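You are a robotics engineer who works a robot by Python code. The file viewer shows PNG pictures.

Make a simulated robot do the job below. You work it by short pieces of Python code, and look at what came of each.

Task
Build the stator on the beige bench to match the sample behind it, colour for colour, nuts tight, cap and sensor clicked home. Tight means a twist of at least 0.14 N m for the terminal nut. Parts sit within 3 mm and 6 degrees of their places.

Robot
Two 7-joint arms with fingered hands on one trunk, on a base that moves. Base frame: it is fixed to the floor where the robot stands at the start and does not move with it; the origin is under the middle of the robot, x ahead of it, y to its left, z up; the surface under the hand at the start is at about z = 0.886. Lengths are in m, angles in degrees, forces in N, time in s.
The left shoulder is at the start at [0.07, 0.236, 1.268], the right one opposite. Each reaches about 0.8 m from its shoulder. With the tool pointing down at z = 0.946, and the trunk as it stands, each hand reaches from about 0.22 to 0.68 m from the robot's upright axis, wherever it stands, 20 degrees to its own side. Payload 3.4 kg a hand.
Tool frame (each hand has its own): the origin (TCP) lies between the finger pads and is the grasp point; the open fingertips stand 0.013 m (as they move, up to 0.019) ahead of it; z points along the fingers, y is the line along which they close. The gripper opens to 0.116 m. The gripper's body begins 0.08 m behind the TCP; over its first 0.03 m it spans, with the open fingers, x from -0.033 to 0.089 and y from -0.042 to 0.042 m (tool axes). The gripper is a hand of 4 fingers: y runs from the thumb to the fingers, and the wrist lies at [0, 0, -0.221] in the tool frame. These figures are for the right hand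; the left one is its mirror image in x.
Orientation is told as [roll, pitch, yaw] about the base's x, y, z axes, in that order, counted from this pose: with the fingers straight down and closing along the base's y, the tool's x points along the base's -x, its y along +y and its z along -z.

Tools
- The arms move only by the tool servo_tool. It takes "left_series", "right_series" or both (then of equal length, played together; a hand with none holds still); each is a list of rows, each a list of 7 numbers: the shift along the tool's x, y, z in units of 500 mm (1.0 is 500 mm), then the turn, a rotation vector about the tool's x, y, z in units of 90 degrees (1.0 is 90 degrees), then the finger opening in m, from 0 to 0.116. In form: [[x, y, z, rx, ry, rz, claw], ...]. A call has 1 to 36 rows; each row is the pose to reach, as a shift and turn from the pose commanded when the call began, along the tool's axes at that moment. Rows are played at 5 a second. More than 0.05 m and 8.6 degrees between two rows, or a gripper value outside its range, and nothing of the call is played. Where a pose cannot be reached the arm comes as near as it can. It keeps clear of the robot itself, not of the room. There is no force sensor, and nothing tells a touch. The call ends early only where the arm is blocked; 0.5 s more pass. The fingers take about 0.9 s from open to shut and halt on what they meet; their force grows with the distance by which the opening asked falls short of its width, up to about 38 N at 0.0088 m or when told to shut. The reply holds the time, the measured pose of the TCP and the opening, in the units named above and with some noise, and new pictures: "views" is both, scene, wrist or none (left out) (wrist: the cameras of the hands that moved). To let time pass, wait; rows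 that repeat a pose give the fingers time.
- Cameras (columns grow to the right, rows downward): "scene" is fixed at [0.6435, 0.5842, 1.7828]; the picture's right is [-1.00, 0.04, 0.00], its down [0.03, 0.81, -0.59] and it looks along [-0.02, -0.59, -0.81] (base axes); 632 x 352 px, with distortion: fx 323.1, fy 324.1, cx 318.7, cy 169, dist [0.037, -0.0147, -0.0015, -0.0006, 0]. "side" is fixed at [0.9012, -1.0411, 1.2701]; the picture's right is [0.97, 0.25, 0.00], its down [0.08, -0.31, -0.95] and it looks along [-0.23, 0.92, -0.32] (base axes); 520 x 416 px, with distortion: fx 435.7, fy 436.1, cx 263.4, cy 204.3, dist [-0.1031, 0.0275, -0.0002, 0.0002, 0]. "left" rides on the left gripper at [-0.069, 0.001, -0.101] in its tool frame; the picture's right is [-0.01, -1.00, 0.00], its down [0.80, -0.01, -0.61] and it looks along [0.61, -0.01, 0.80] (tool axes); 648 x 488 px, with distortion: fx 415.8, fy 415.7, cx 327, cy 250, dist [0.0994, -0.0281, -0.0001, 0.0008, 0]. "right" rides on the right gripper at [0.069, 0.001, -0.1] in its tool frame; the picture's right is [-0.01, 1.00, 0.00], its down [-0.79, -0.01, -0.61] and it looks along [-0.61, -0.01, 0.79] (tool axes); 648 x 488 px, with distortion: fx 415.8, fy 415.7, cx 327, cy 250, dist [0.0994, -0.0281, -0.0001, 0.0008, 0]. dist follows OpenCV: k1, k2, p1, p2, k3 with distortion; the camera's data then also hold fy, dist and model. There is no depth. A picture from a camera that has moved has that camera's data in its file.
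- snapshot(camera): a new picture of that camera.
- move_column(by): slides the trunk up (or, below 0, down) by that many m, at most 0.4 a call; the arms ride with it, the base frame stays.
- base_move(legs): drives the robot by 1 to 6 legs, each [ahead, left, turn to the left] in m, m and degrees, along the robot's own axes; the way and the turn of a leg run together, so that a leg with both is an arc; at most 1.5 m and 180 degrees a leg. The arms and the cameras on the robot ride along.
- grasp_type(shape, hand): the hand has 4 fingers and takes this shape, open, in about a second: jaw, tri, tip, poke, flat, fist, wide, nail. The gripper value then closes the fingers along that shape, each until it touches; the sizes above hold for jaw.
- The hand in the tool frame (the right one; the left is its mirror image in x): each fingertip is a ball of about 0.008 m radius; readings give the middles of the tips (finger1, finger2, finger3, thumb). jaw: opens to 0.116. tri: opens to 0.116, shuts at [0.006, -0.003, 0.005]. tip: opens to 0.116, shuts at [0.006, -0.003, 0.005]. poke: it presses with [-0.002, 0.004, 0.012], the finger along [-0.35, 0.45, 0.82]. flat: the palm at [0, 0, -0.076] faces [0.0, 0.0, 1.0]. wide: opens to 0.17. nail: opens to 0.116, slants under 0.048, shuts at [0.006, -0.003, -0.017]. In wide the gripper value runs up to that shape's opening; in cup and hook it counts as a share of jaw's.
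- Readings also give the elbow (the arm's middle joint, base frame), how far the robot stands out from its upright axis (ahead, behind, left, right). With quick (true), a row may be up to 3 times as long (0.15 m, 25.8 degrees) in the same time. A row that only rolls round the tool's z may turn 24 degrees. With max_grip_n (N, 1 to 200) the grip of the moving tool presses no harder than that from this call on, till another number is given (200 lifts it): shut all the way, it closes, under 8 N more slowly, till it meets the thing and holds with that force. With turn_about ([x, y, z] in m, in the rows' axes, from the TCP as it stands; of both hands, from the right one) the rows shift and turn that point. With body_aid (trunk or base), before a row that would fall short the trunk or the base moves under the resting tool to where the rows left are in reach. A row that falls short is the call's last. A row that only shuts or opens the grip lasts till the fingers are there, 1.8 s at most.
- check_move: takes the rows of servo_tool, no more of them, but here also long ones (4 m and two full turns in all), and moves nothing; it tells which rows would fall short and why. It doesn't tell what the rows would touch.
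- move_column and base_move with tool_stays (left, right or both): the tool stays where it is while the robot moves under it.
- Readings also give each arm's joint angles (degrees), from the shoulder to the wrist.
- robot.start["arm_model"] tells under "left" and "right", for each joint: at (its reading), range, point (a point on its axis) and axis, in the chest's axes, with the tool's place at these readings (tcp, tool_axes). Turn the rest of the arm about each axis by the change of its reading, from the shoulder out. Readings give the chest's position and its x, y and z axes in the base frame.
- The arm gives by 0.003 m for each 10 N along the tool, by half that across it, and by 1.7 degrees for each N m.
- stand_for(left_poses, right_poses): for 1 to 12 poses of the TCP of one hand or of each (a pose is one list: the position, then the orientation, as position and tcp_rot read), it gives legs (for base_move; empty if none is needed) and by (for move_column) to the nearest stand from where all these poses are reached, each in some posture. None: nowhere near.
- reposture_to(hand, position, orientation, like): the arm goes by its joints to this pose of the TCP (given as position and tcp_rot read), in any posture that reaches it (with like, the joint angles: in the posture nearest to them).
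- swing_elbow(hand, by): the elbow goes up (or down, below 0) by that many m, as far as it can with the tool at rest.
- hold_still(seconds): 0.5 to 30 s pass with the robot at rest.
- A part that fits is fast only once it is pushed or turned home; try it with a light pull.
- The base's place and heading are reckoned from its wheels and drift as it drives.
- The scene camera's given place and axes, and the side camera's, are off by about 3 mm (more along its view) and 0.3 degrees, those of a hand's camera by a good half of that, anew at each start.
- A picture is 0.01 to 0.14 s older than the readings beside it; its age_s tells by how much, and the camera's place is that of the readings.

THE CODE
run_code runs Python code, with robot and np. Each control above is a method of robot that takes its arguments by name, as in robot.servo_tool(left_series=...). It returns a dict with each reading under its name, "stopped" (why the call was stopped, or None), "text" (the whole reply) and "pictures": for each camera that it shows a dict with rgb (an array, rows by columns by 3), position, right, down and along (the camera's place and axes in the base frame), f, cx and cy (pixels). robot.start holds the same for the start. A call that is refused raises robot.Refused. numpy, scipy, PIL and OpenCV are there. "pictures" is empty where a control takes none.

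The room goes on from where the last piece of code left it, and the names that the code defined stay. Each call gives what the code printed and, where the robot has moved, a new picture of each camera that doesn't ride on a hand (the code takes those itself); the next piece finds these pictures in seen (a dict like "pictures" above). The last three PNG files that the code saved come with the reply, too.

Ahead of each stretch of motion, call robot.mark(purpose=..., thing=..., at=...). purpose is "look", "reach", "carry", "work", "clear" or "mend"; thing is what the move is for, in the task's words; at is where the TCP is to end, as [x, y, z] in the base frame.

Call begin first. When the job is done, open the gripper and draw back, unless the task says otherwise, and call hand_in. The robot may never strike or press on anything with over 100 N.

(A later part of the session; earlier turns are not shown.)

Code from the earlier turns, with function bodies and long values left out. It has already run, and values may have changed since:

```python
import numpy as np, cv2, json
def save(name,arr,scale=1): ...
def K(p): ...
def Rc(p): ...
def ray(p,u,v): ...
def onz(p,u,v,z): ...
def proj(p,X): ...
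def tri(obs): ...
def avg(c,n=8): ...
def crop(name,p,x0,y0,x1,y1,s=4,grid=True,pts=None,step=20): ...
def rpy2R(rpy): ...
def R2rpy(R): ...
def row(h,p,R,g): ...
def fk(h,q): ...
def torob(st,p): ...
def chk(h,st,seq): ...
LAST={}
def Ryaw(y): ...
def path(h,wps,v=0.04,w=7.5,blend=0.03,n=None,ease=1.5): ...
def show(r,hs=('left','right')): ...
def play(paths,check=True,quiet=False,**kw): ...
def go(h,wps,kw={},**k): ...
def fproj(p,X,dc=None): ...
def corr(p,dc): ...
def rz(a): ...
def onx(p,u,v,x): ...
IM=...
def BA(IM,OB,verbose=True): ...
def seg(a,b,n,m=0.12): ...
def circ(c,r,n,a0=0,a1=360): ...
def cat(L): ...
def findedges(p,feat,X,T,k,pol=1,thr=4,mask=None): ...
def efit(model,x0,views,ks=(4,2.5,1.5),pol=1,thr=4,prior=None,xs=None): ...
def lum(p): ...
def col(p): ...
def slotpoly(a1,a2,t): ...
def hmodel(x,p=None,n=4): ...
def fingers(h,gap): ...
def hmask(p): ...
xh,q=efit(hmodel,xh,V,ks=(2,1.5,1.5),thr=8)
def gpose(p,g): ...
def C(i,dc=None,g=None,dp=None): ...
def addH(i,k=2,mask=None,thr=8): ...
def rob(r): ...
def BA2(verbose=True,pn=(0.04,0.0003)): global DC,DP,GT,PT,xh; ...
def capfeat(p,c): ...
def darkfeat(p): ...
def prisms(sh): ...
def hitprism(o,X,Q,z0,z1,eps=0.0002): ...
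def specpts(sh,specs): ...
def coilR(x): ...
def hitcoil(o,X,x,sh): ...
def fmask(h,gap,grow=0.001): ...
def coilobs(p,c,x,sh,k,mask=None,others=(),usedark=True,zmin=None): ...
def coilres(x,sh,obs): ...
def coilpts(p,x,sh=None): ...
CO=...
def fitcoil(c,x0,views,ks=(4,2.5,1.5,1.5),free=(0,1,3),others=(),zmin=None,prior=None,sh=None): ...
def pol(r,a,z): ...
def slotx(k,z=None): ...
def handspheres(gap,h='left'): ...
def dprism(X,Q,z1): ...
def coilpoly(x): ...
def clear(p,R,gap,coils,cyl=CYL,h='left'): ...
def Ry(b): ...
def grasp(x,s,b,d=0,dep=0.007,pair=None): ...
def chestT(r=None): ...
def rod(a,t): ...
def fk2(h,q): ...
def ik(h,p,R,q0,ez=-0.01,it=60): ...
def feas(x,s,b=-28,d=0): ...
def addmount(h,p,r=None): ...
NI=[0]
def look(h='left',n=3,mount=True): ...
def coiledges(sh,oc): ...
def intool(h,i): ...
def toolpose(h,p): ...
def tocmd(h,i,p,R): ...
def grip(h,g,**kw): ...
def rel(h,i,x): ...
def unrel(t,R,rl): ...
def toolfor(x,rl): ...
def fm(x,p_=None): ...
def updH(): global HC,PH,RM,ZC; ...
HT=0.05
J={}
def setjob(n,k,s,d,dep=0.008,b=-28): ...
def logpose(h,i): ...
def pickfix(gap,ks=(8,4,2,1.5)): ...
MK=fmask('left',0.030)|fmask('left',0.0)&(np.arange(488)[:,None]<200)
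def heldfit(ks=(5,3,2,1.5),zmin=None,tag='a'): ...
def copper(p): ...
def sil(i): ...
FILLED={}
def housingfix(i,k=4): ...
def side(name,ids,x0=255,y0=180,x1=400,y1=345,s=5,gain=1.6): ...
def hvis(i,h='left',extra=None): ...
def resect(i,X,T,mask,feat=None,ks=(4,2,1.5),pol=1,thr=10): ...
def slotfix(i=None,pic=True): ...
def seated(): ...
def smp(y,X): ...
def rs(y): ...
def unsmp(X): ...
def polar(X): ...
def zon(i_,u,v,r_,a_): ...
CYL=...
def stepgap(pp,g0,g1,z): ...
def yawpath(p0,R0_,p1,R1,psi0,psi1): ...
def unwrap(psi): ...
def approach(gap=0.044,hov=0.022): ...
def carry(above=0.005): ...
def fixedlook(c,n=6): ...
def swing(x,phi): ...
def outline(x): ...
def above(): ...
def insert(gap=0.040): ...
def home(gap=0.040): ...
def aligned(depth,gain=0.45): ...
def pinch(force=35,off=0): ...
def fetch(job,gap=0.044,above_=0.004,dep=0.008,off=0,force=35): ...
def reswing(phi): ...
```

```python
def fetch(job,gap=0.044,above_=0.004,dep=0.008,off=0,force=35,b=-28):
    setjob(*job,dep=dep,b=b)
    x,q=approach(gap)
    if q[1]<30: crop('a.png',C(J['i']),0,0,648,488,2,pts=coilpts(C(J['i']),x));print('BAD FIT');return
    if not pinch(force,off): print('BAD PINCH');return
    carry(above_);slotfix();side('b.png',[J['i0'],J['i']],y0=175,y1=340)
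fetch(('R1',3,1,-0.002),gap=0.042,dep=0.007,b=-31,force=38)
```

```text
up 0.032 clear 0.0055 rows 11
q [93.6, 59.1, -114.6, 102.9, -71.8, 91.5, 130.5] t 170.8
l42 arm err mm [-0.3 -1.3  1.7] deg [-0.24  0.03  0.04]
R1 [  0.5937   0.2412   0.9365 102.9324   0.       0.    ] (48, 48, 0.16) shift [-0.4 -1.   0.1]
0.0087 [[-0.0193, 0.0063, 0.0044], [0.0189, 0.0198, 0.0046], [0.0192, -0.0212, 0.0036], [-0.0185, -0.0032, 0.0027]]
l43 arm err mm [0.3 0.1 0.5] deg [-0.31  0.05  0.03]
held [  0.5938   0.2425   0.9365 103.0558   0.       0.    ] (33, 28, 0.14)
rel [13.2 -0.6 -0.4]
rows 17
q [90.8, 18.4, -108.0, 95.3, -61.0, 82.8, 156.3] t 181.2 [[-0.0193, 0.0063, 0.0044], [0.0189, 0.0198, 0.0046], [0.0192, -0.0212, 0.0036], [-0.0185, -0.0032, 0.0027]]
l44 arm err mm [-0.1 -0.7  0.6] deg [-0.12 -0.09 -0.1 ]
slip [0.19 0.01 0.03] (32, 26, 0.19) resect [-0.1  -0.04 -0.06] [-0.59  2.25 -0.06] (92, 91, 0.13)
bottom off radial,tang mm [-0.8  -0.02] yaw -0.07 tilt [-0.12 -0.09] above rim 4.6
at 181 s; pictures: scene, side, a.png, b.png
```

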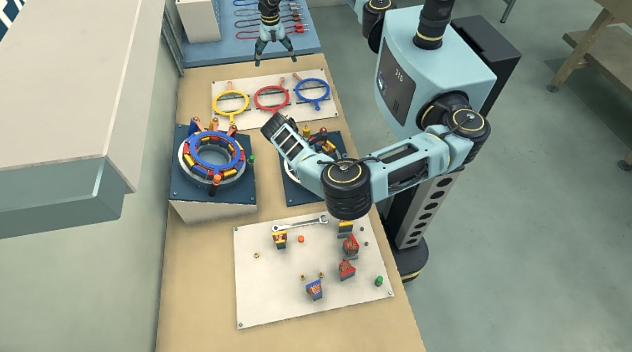

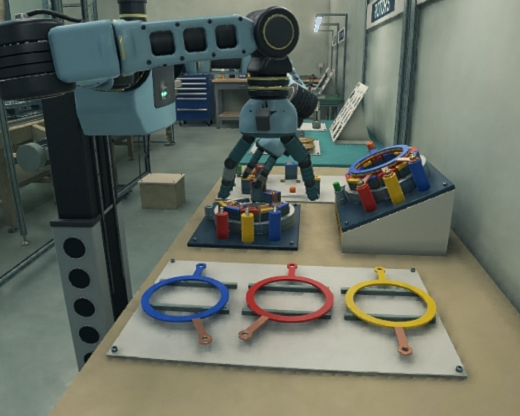

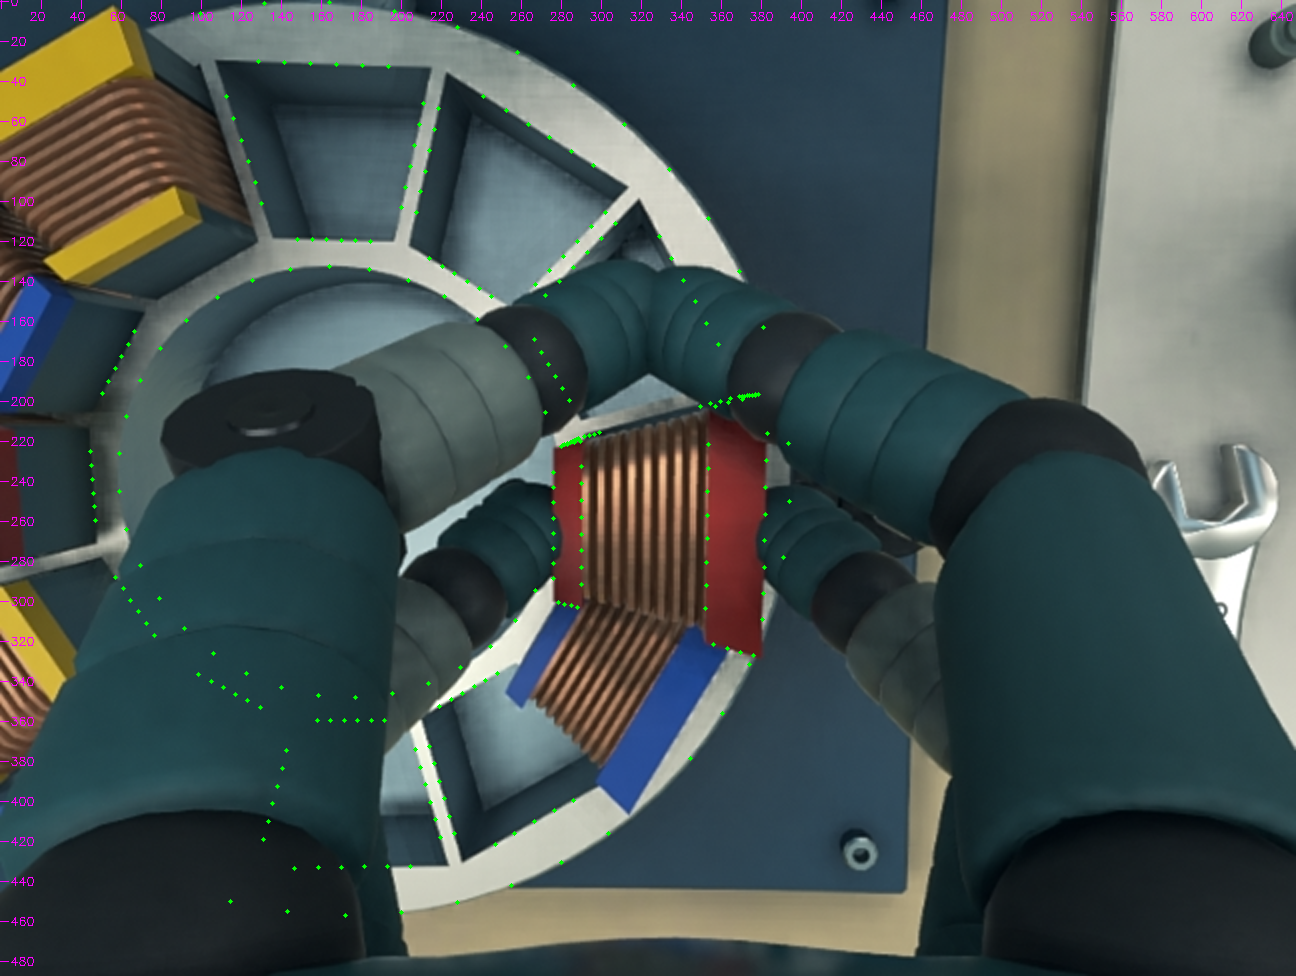

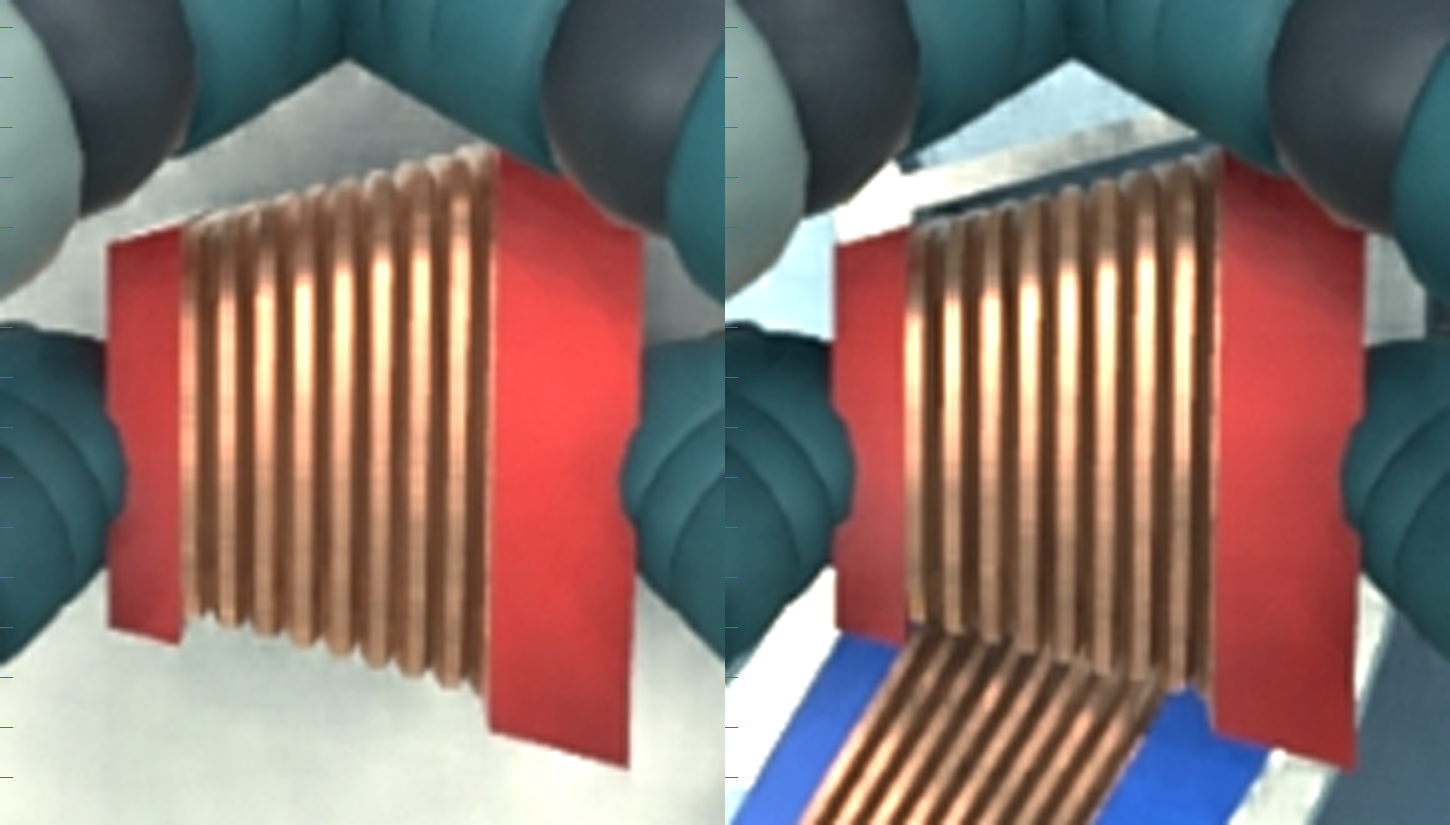

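```python
reswing(0.3)
print(insert(0.036))
print(LAST['left_fingertips'])
```

```text
bottom off [-0.81 -0.26] (32, 27, 0.19)
l45 arm err mm [-0.7 -0.2  0.6] deg [-0.1   0.08 -0.08]
slip [0.08 0.01 0.05] (32, 30, 0.2) resect [-0.02 -0.03 -0.02] [-0.82  0.46  0.76] (94, 91, 0.16)
bottom off radial,tang mm [0.52 0.34] yaw 0.02 tilt [-0.04  0.12] above rim -4.5
seated off r,t,z mm [-0.5 -0.2  0.8] yaw 0.2 (45, 43, 0.28) (107, 103, 0.15)
True
[[-0.0187, 0.0259, 0.0051], [0.0192, 0.0266, 0.0034], [0.0191, -0.0244, 0.0041], [-0.0187, -0.0261, 0.0053]]
at 188 s; pictures: scene, side, a.png
```

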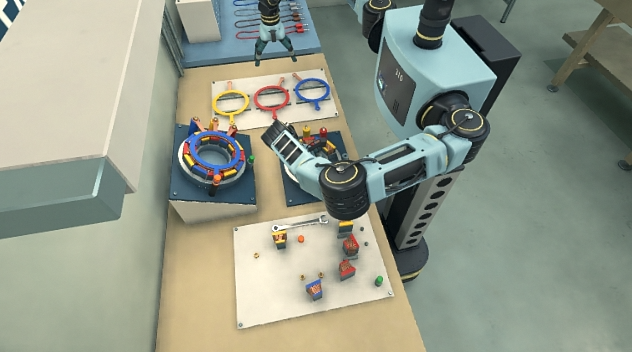

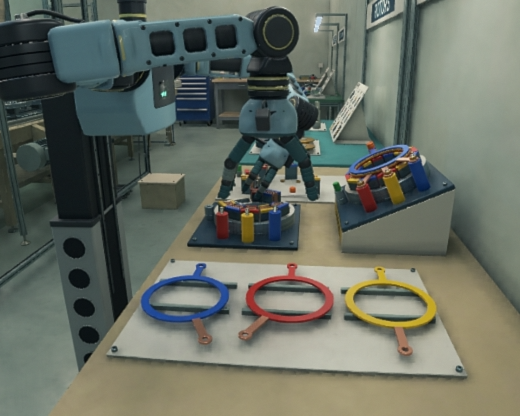

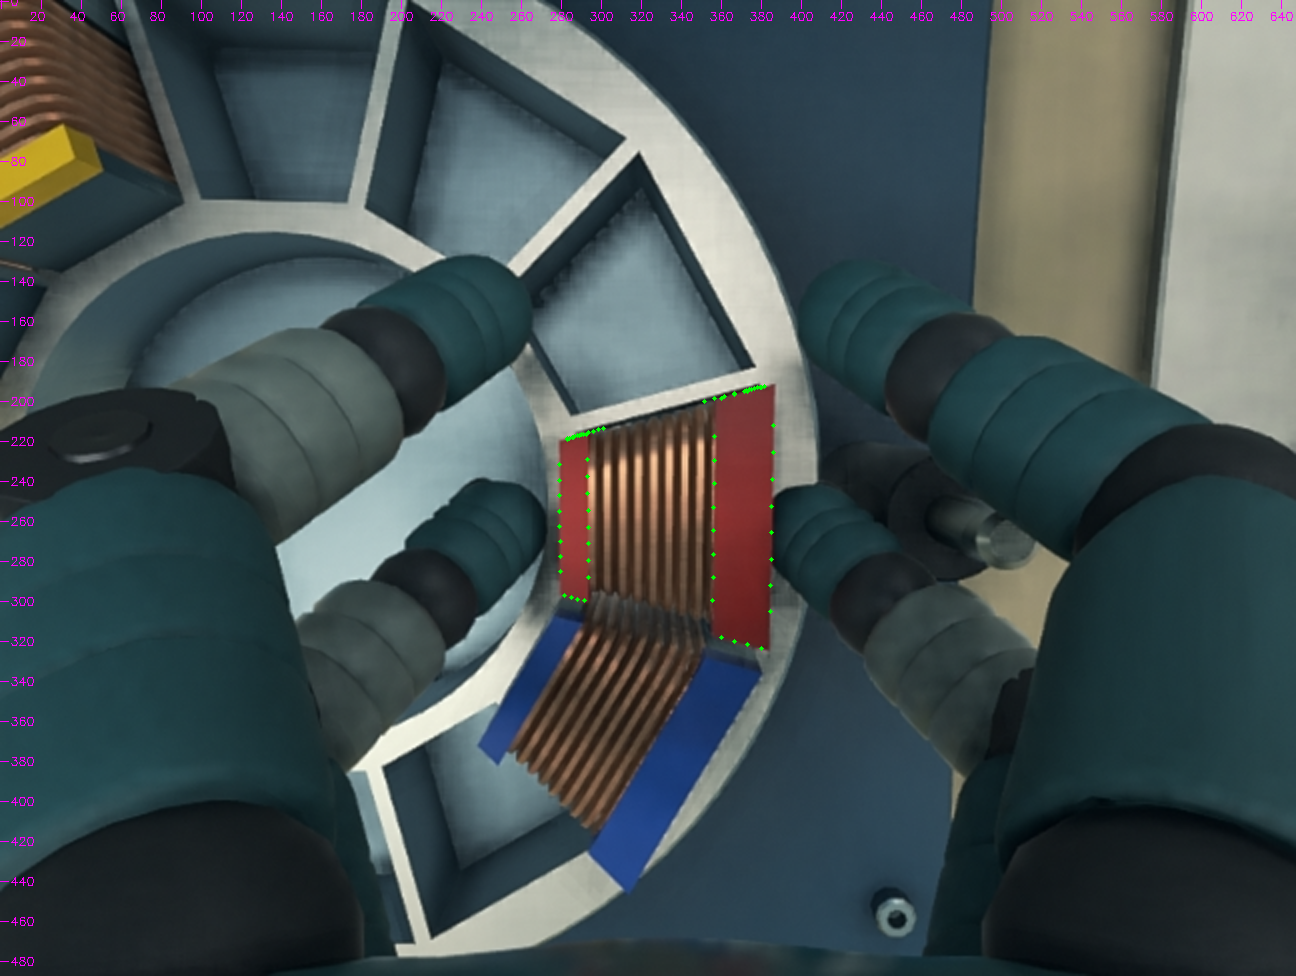

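```python
fetch(('Y1',4,-1,0))
```

```text
up 0.055 clear 0.0115 rows 12
q [89.1, 28.2, -110.2, 64.6, -67.2, 95.4, 119.3] t 191.1
l47 arm err mm [ 0.7 -1.1 -0.3] deg [-0.38  0.08 -0.01]
Y1 [  0.7386   0.1948   0.9365 -81.0202   0.       0.    ] (64, 45, 0.39) shift [-0.4 -1.   0.7]
0.0087 [[-0.0197, 0.0053, 0.0043], [0.0198, 0.0209, 0.0039], [0.019, -0.0212, 0.0044], [-0.0185, -0.003, 0.0029]]
l48 arm err mm [-0.9 -1.9  0.1] deg [-0.32  0.15 -0.15]
held [  0.738    0.1945   0.9365 -81.4275   0.       0.    ] (38, 28, 0.52)
rel [15.9 -1.  -2.6]
rows 30
q [99.5, 3.1, -114.8, 127.2, -110.7, 90.0, 63.2] t 204.6 [[-0.0197, 0.0053, 0.0043], [0.0198, 0.0209, 0.0039], [0.019, -0.0212, 0.0044], [-0.0185, -0.003, 0.0029]]
l49 arm err mm [-0.6  1.   0.9] deg [-0.11  0.01 -0.03]
slip [-0.08 -0.16 -0.05] (38, 21, 0.56) resect [-0.01 -0.03 -0.03] [-0.6   0.83 -0.8 ] (97, 94, 0.11)
bottom off radial,tang mm [1.   0.13] yaw -0.08 tilt [-0.11  0.01] above rim 4.9
at 205 s; pictures: scene, side, a.png, b.png
```

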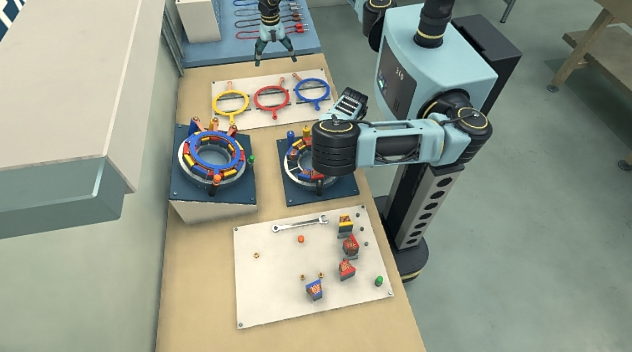

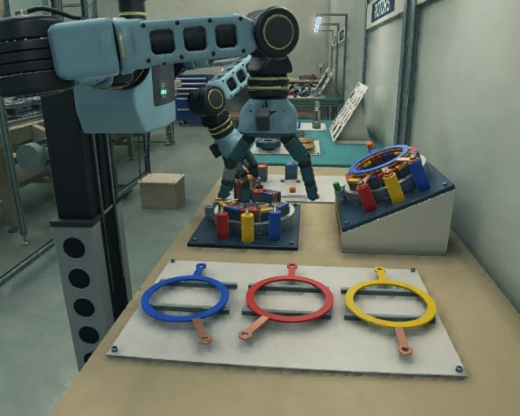

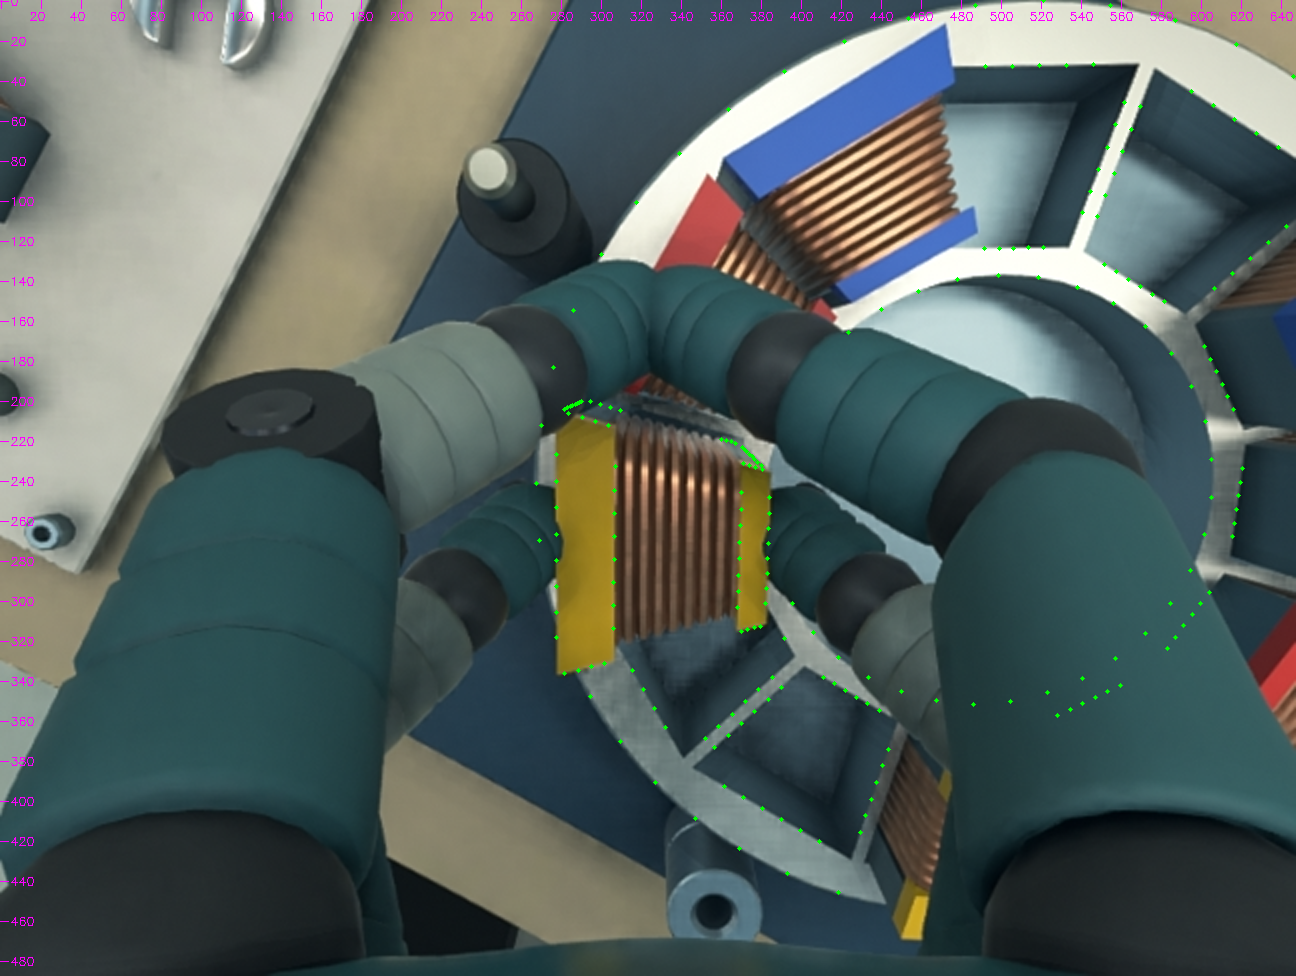

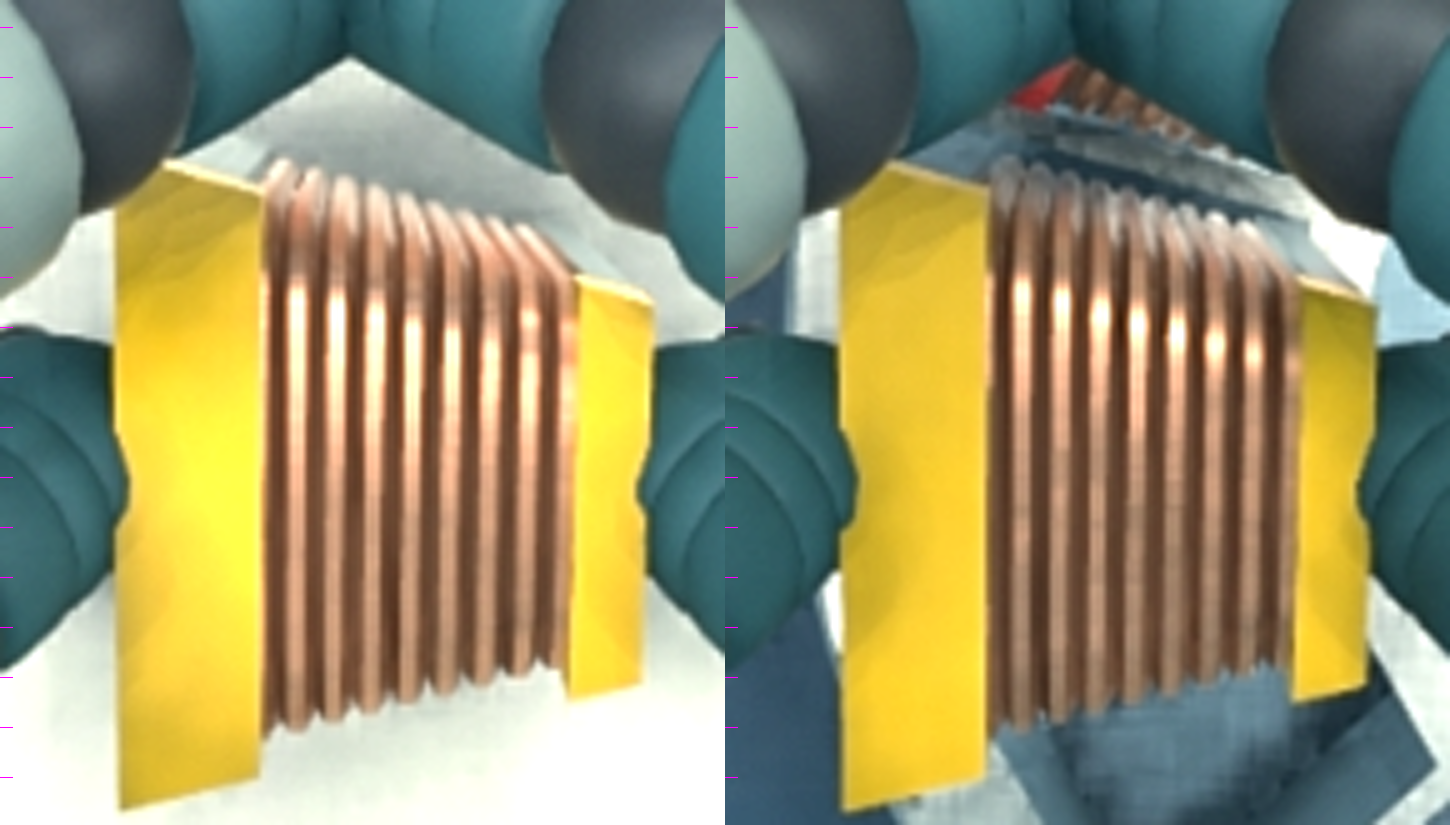

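```python
EM=np.array([-0.0004,-0.0001,0.0009])
if insert(0.040):
    save('c.png',C('l%d'%NI[0])['rgb'])
    fetch(('R2',6,-1,0))
```

```text
l50 arm err mm [-1.3  0.3  0.5] deg [-0.09 -0.05 -0.04]
slip [ 0.02 -0.05 -0.07] (38, 25, 0.52) resect [ 0.05  0.03 -0.  ] [ 0.39 -0.62 -0.43] (91, 88, 0.15)
bottom off radial,tang mm [0.43 0.47] yaw -0.05 tilt [-0.04 -0.06] above rim -4.9
seated off r,t,z mm [0.2 0.2 0.3] yaw 0.1 (48, 46, 0.26) (83, 82, 0.18)
up 0.045 clear 0.0069 rows 15
q [105.0, 55.3, -130.2, 136.2, -104.4, 92.5, 90.8] t 214.9
l52 arm err mm [-0.5  0.1  1.5] deg [-0.17 -0.24  0.05]
R2 [  0.5403   0.2218   0.9365 202.2712   0.       0.    ] (65, 64, 0.25) shift [-0.1  0.2  0.3]
0.0076 [[-0.0183, 0.0076, 0.0041], [0.0184, 0.0207, 0.004], [0.019, -0.0221, 0.0035], [-0.0191, -0.0025, 0.0032]]
l53 arm err mm [-0.5 -0.4  2.1] deg [-0.19 -0.15 -0.2 ]
held [  0.5414   0.2208   0.9365 202.2081   0.       0.    ] (39, 39, 0.3)
rel [16.6 -1.2 -1.6]
rows 16
q [94.9, -12.6, -109.0, 101.1, -80.5, 95.9, 107.7] t 225.2 [[-0.0183, 0.0076, 0.0041], [0.0184, 0.0207, 0.004], [0.019, -0.0221, 0.0035], [-0.0191, -0.0025, 0.0032]]
l54 arm err mm [-2.1  0.3  1.2] deg [ 0.16  0.07 -0.09]
slip [-0.05 -0.02 -0.12] (39, 33, 0.32) resect [0.01 0.04 0.03] [ 0.42 -0.05 -0.89] (30, 29, 0.18)
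bottom off radial,tang mm [ 2.1  -0.81] yaw -0.21 tilt [0.16 0.07] above rim 5.1
at 225 s; pictures: scene, side, c.png, a.png, b.png
```

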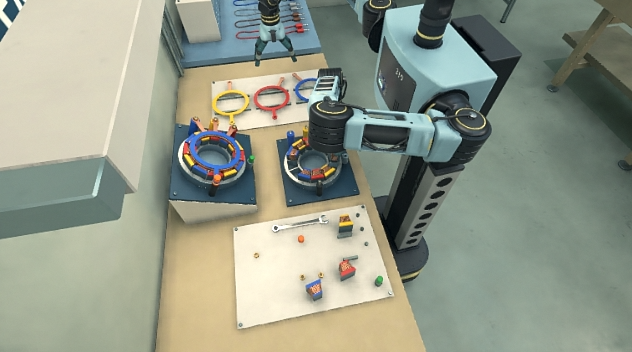

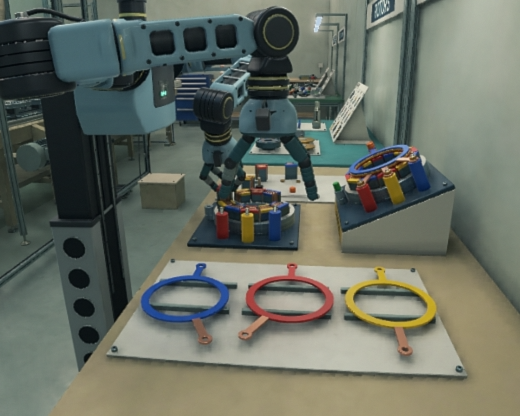

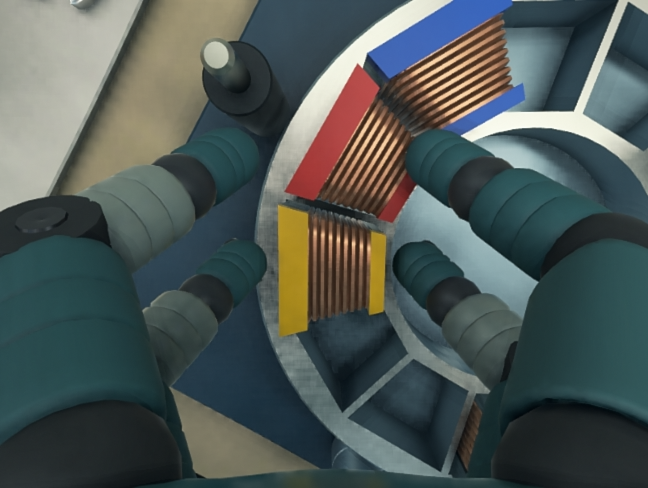

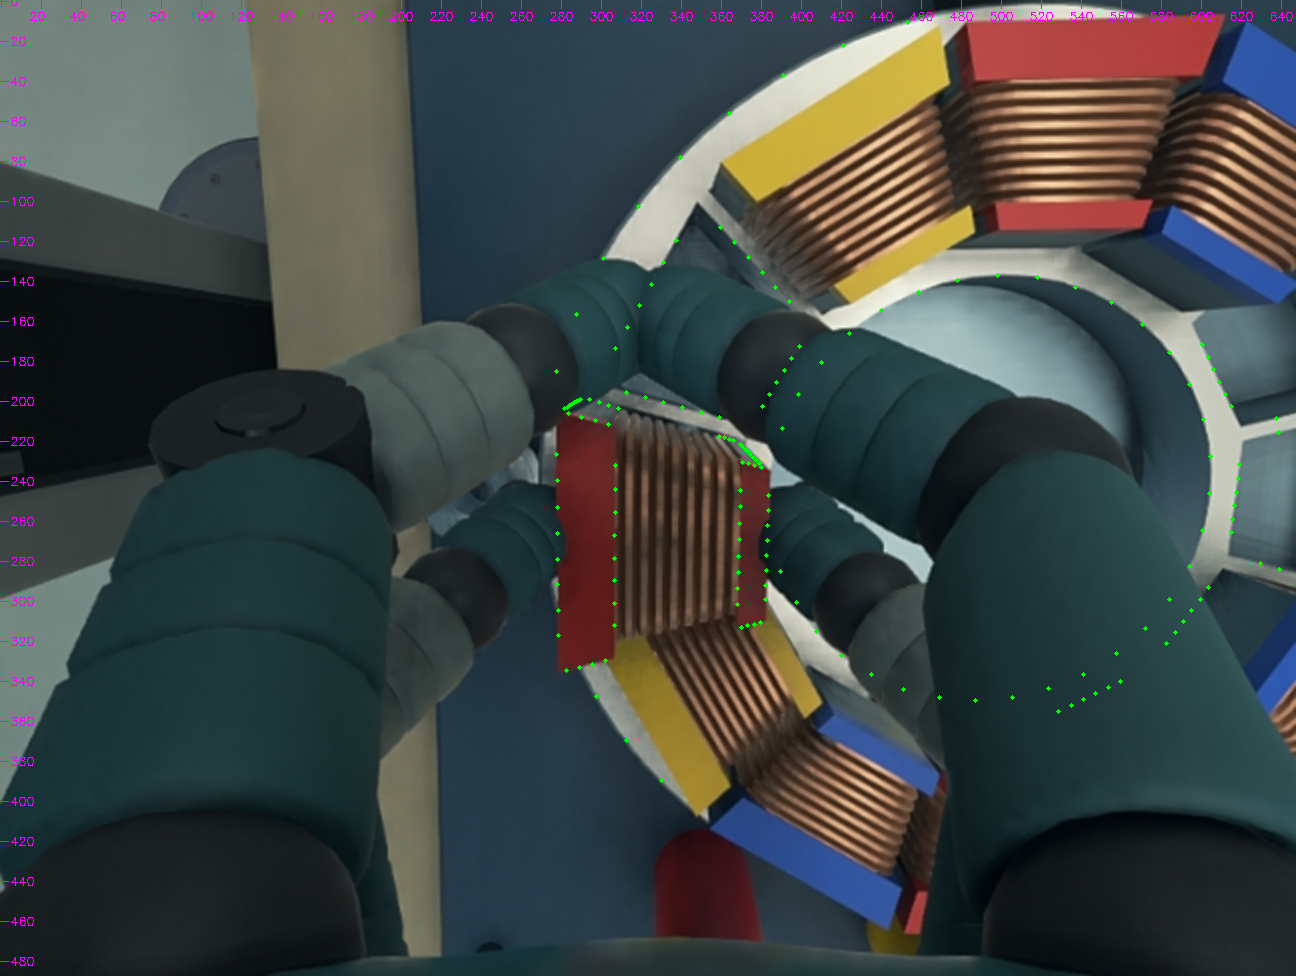

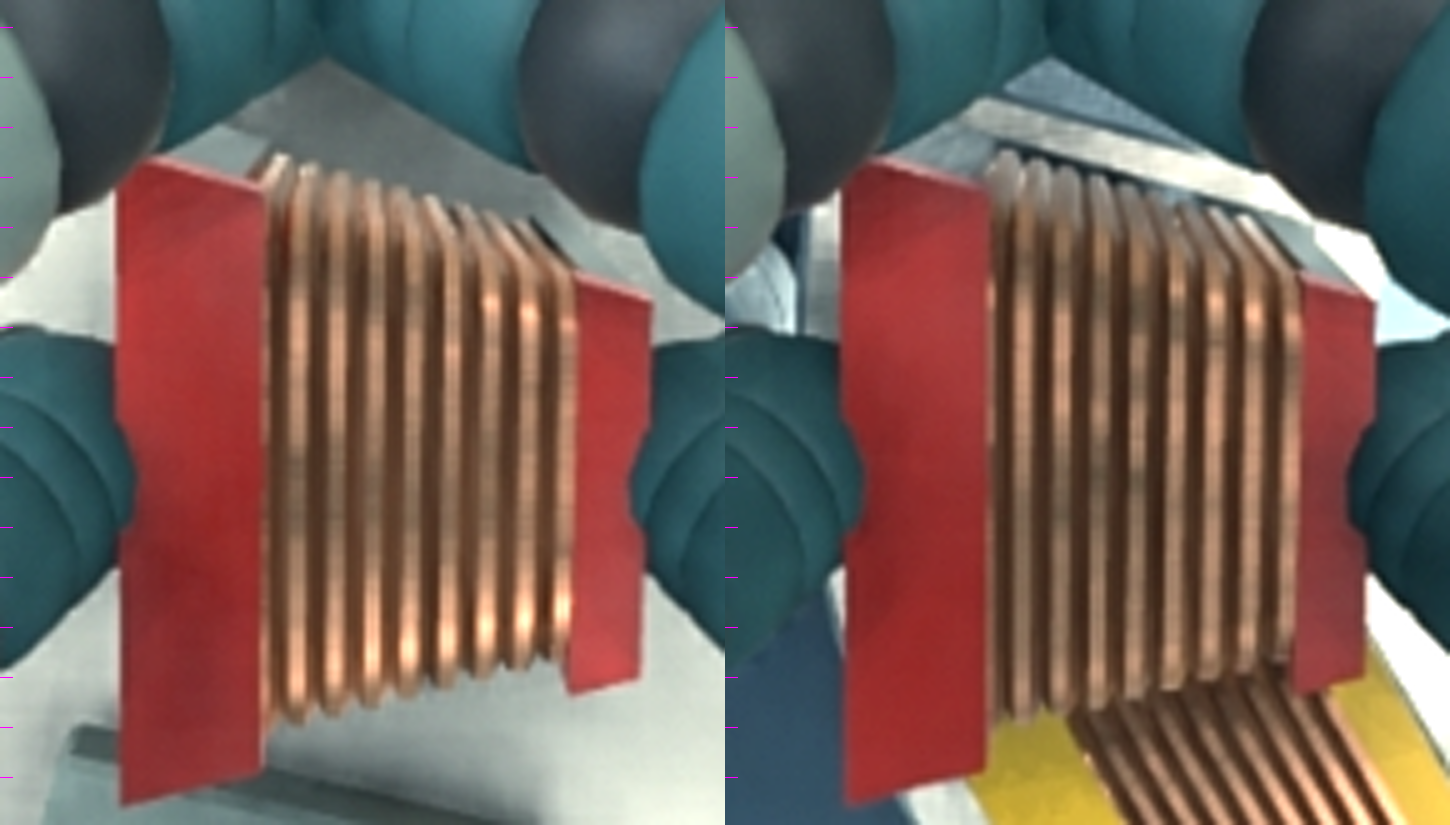

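```python
def hvis(i,h='left'):
    p=C(i);t,R=toolpose(h,IM[i][1]);o=p['position'];a,b=circ(xh[:3],xh[7],72,2.5,362.5)
    X,T=cat([hmodel(xh,n=6),circ(xh[:3],xh[8],96,1.9,361.9),(a,-b)]);occ=np.zeros(len(X),bool)
    for y in list(FILLED.values())+([unrel(t,R,J['RL'])] if J.get('held',True) and 'RL' in J else []):
        Rl=coilR(y);Q=coilpoly(np.zeros(6))*1.12;occ|=hitprism((o-y[:3])@Rl,(X-y[:3])@Rl,Q,-0.028 if y[2]<0.95 else -0.052,0.002,0)
    for c,r_,z in CYL: occ|=hitprism(o,X,np.array([c[:2]+(r_+.002)*np.array([np.cos(a),np.sin(a)]) for a in np.arange(8)*np.pi/4]),0.89,z+.002,0)
    Y=(X-o)@Rc(p).T;occ|=np.abs(Y[:,:2]/Y[:,2:]).max(1)>0.95
    return X[~occ],T[~occ]
slotfix(J['i'],False)
EM=np.array([-0.0008,0.0001,0.0009])
if insert(0.040):
    save('c.png',C('l%d'%NI[0])['rgb'])
    fetch(('B4',5,-1,0))
```

```text
l54 arm err mm [-2.1  0.3  1.1] deg [ 0.19  0.08 -0.11]
slip [-0.05 -0.02 -0.12] (39, 33, 0.32) resect [0.04 0.04 0.05] [ 0.39  0.02 -0.86] (63, 61, 0.16)
bottom off radial,tang mm [ 2.15 -0.81] yaw -0.23 tilt [0.19 0.08] above rim 5.1
l55 arm err mm [-1.8 -0.1  0.5] deg [ 0.21  0.   -0.35]
slip [-0.05  0.2   0.14] (38, 31, 0.37) resect [ 0.07 -0.01 -0.01] [-0.67 -0.25  0.56] (64, 63, 0.18)
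bottom off radial,tang mm [ 0.49 -0.13] yaw -0.04 tilt [ 0.12 -0.04] above rim -5.0
seated off r,t,z mm [-0.3 -0.3  0.5] yaw -0.1 (48, 48, 0.17) (98, 95, 0.24)
up 0.055 clear 0.0115 rows 20
q [96.7, 57.3, -120.0, 80.8, -68.2, 91.4, 117.5] t 236.7
l57 arm err mm [ 0.7 -1.6  0.1] deg [-0.1   0.25  0.2 ]
B4 [  0.6425   0.3402   0.9365 -68.5035   0.       0.    ] (67, 64, 0.29) shift [ 0.  -0.3 -0.1]
0.0105 [[-0.0197, 0.006, 0.0029], [0.0182, 0.0206, 0.0052], [0.0191, -0.0218, 0.0043], [-0.0187, -0.0032, 0.0023]]
l58 arm err mm [-0.3 -1.6  0.5] deg [-0.1   0.24  0.24]
held [  0.6412   0.3408   0.9365 -68.4026   0.       0.    ] (36, 36, 0.2)
rel [15.3 -1.5 -1.9]
rows 28
q [99.9, -8.5, -112.5, 114.9, -91.9, 92.5, 88.3] t 250.1 [[-0.0197, 0.006, 0.0029], [0.0182, 0.0206, 0.0052], [0.0191, -0.0218, 0.0043], [-0.0187, -0.0032, 0.0023]]
l59 arm err mm [-2.  -1.   1.7] deg [ 0.19 -0.01 -0.02]
slip [ 0.1  -0.18  0.29] (35, 30, 0.24) resect [ 0.03 -0.05  0.02] [-0.54 -0.44  0.41] (81, 79, 0.13)
bottom off radial,tang mm [1.41 1.67] yaw 0.28 tilt [ 0.19 -0.01] above rim 5.6
at 250 s; pictures: scene, side, c.png, a.png, b.png
```

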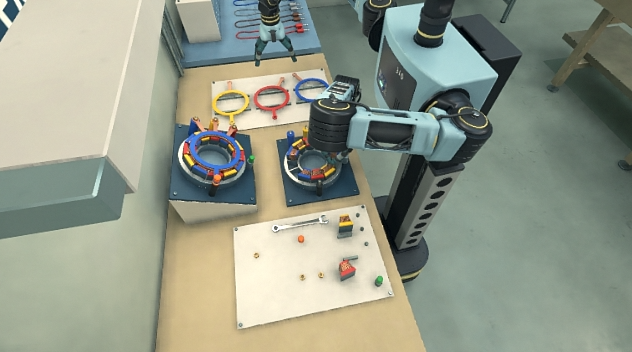

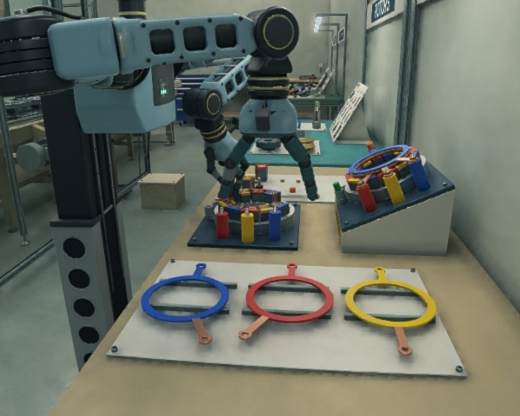

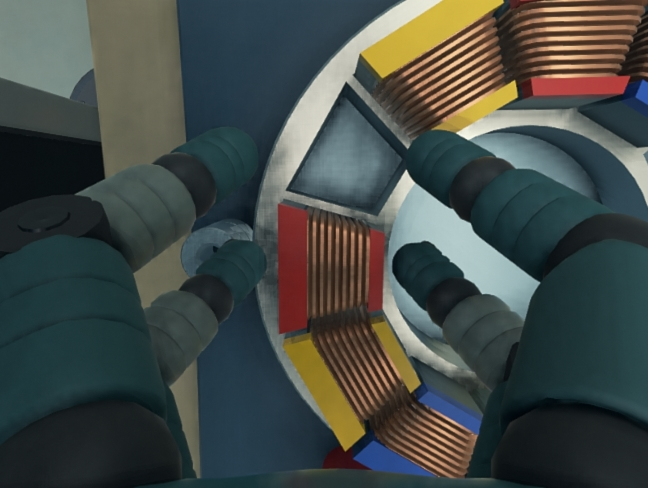

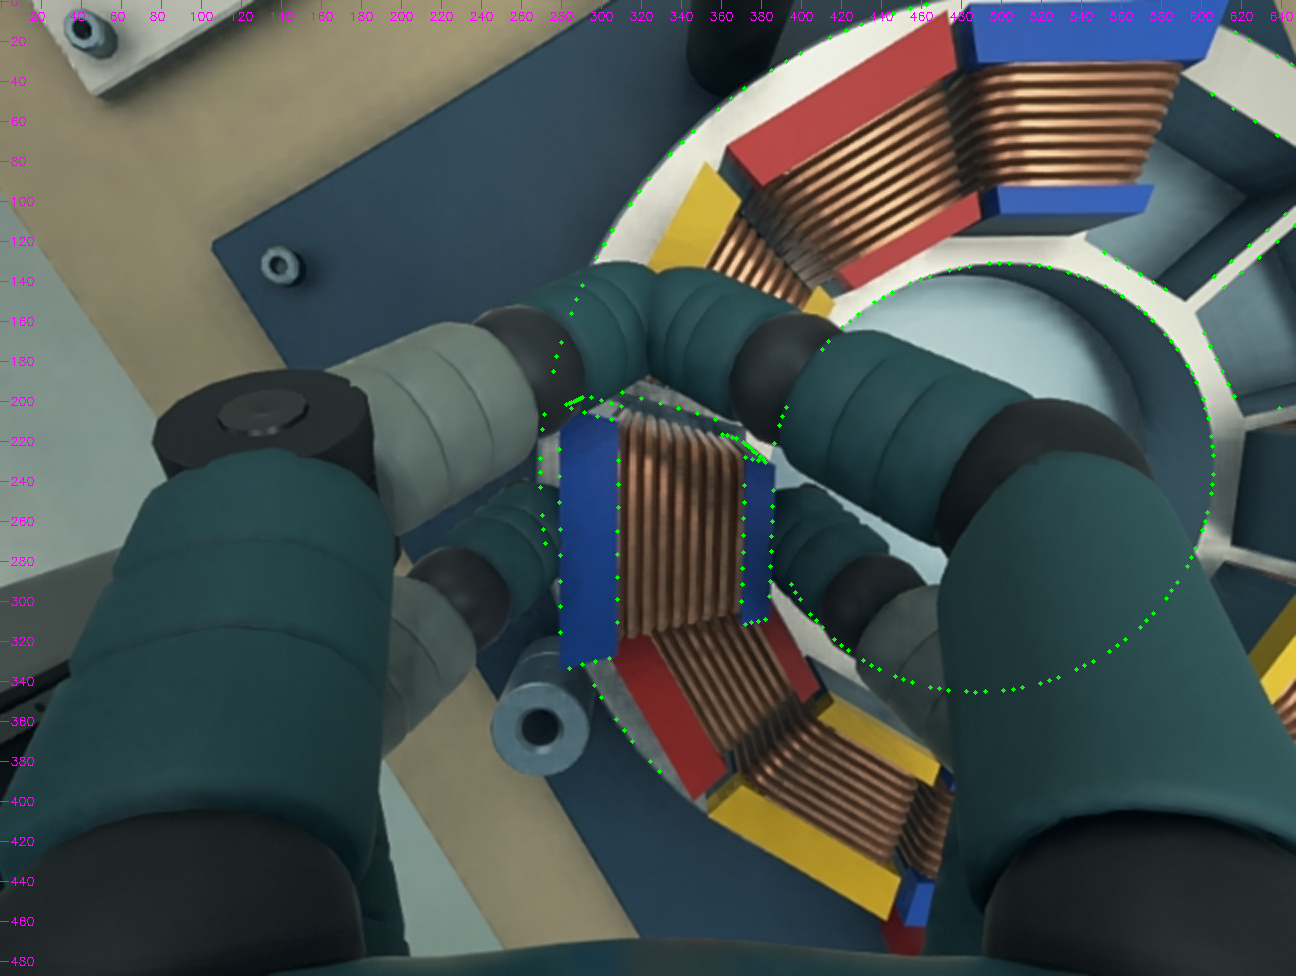

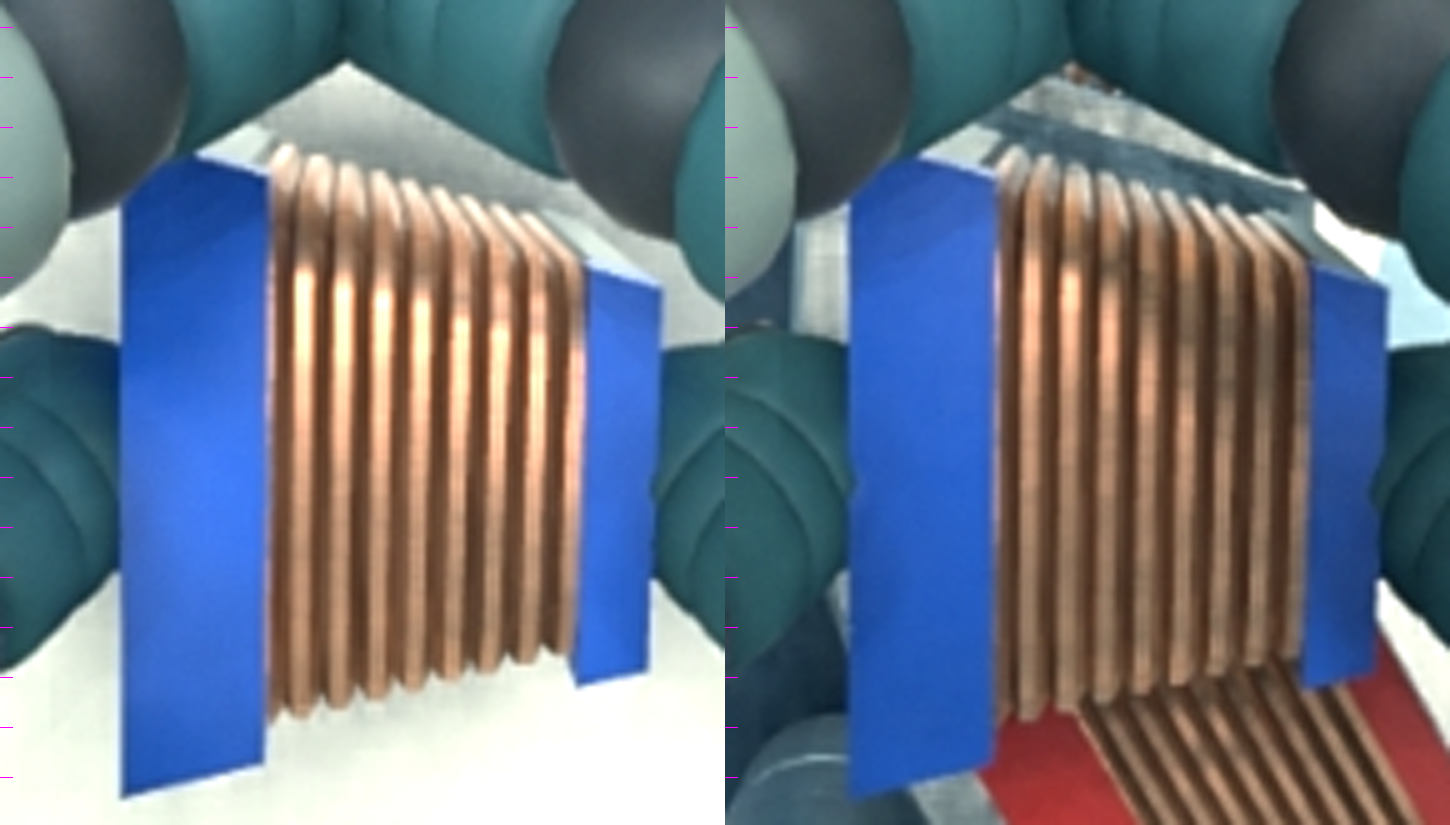

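```python
EM=np.array([-0.0013,0.0001,0.0009])
if insert(0.040):
    save('c.png',C('l%d'%NI[0])['rgb'])
    fetch(('Y2',1,1,0))
```

```text
l60 arm err mm [-1.1 -1.   1.4] deg [-0.1  0.3 -0.2]
slip [ 0.08 -0.15  0.29] (36, 32, 0.2) resect [0.05 0.   0.04] [-0.03  0.19  0.08] (73, 70, 0.16)
bottom off radial,tang mm [-0.42  0.58] yaw -0.19 tilt [-0.19  0.3 ] above rim -4.3
seated off r,t,z mm [-0.3 -0.   2.2] yaw -0.3 (48, 42, 0.34) (77, 68, 0.24)
up 0.032 clear 0.0092 rows 20
q [99.2, 52.6, -122.4, 121.8, -73.6, 80.1, 145.4] t 262.0
l62 arm err mm [-0.5 -1.1  0.9] deg [-0.22 -0.15 -0.18]
Y2 [ 0.5478  0.151   0.9365 95.8448  0.      0.    ] (64, 56, 0.33) shift [-1.3  0.5 -0.2]
0.0093 [[-0.0184, 0.0048, 0.0027], [0.0196, 0.0221, 0.0041], [0.0196, -0.0199, 0.0037], [-0.0183, -0.0035, 0.0029]]
l63 arm err mm [-0.5  0.2 -0.4] deg [-0.26 -0.14  0.04]
held [ 0.5484  0.1513  0.9365 95.5407  0.      0.    ] (35, 23, 0.43)
rel [15.5  0.5 -3.4]
rows 18
q [93.6, -5.1, -111.9, 75.4, -73.4, 96.4, 103.5] t 272.6 [[-0.0184, 0.0048, 0.0027], [0.0196, 0.0221, 0.0041], [0.0196, -0.0199, 0.0037], [-0.0183, -0.0035, 0.0029]]
l64 arm err mm [-0.5 -0.4  1. ] deg [-0.03  0.07 -0.16]
slip [ 0.34 -0.36  0.75] (34, 19, 0.59) resect [-0.02  0.07  0.  ] [0.97 1.35 0.79] (59, 58, 0.12)
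bottom off radial,tang mm [-0.74 -0.48] yaw 0.59 tilt [-0.03  0.07] above rim 5.0
at 273 s; pictures: scene, side, c.png, a.png, b.png
```

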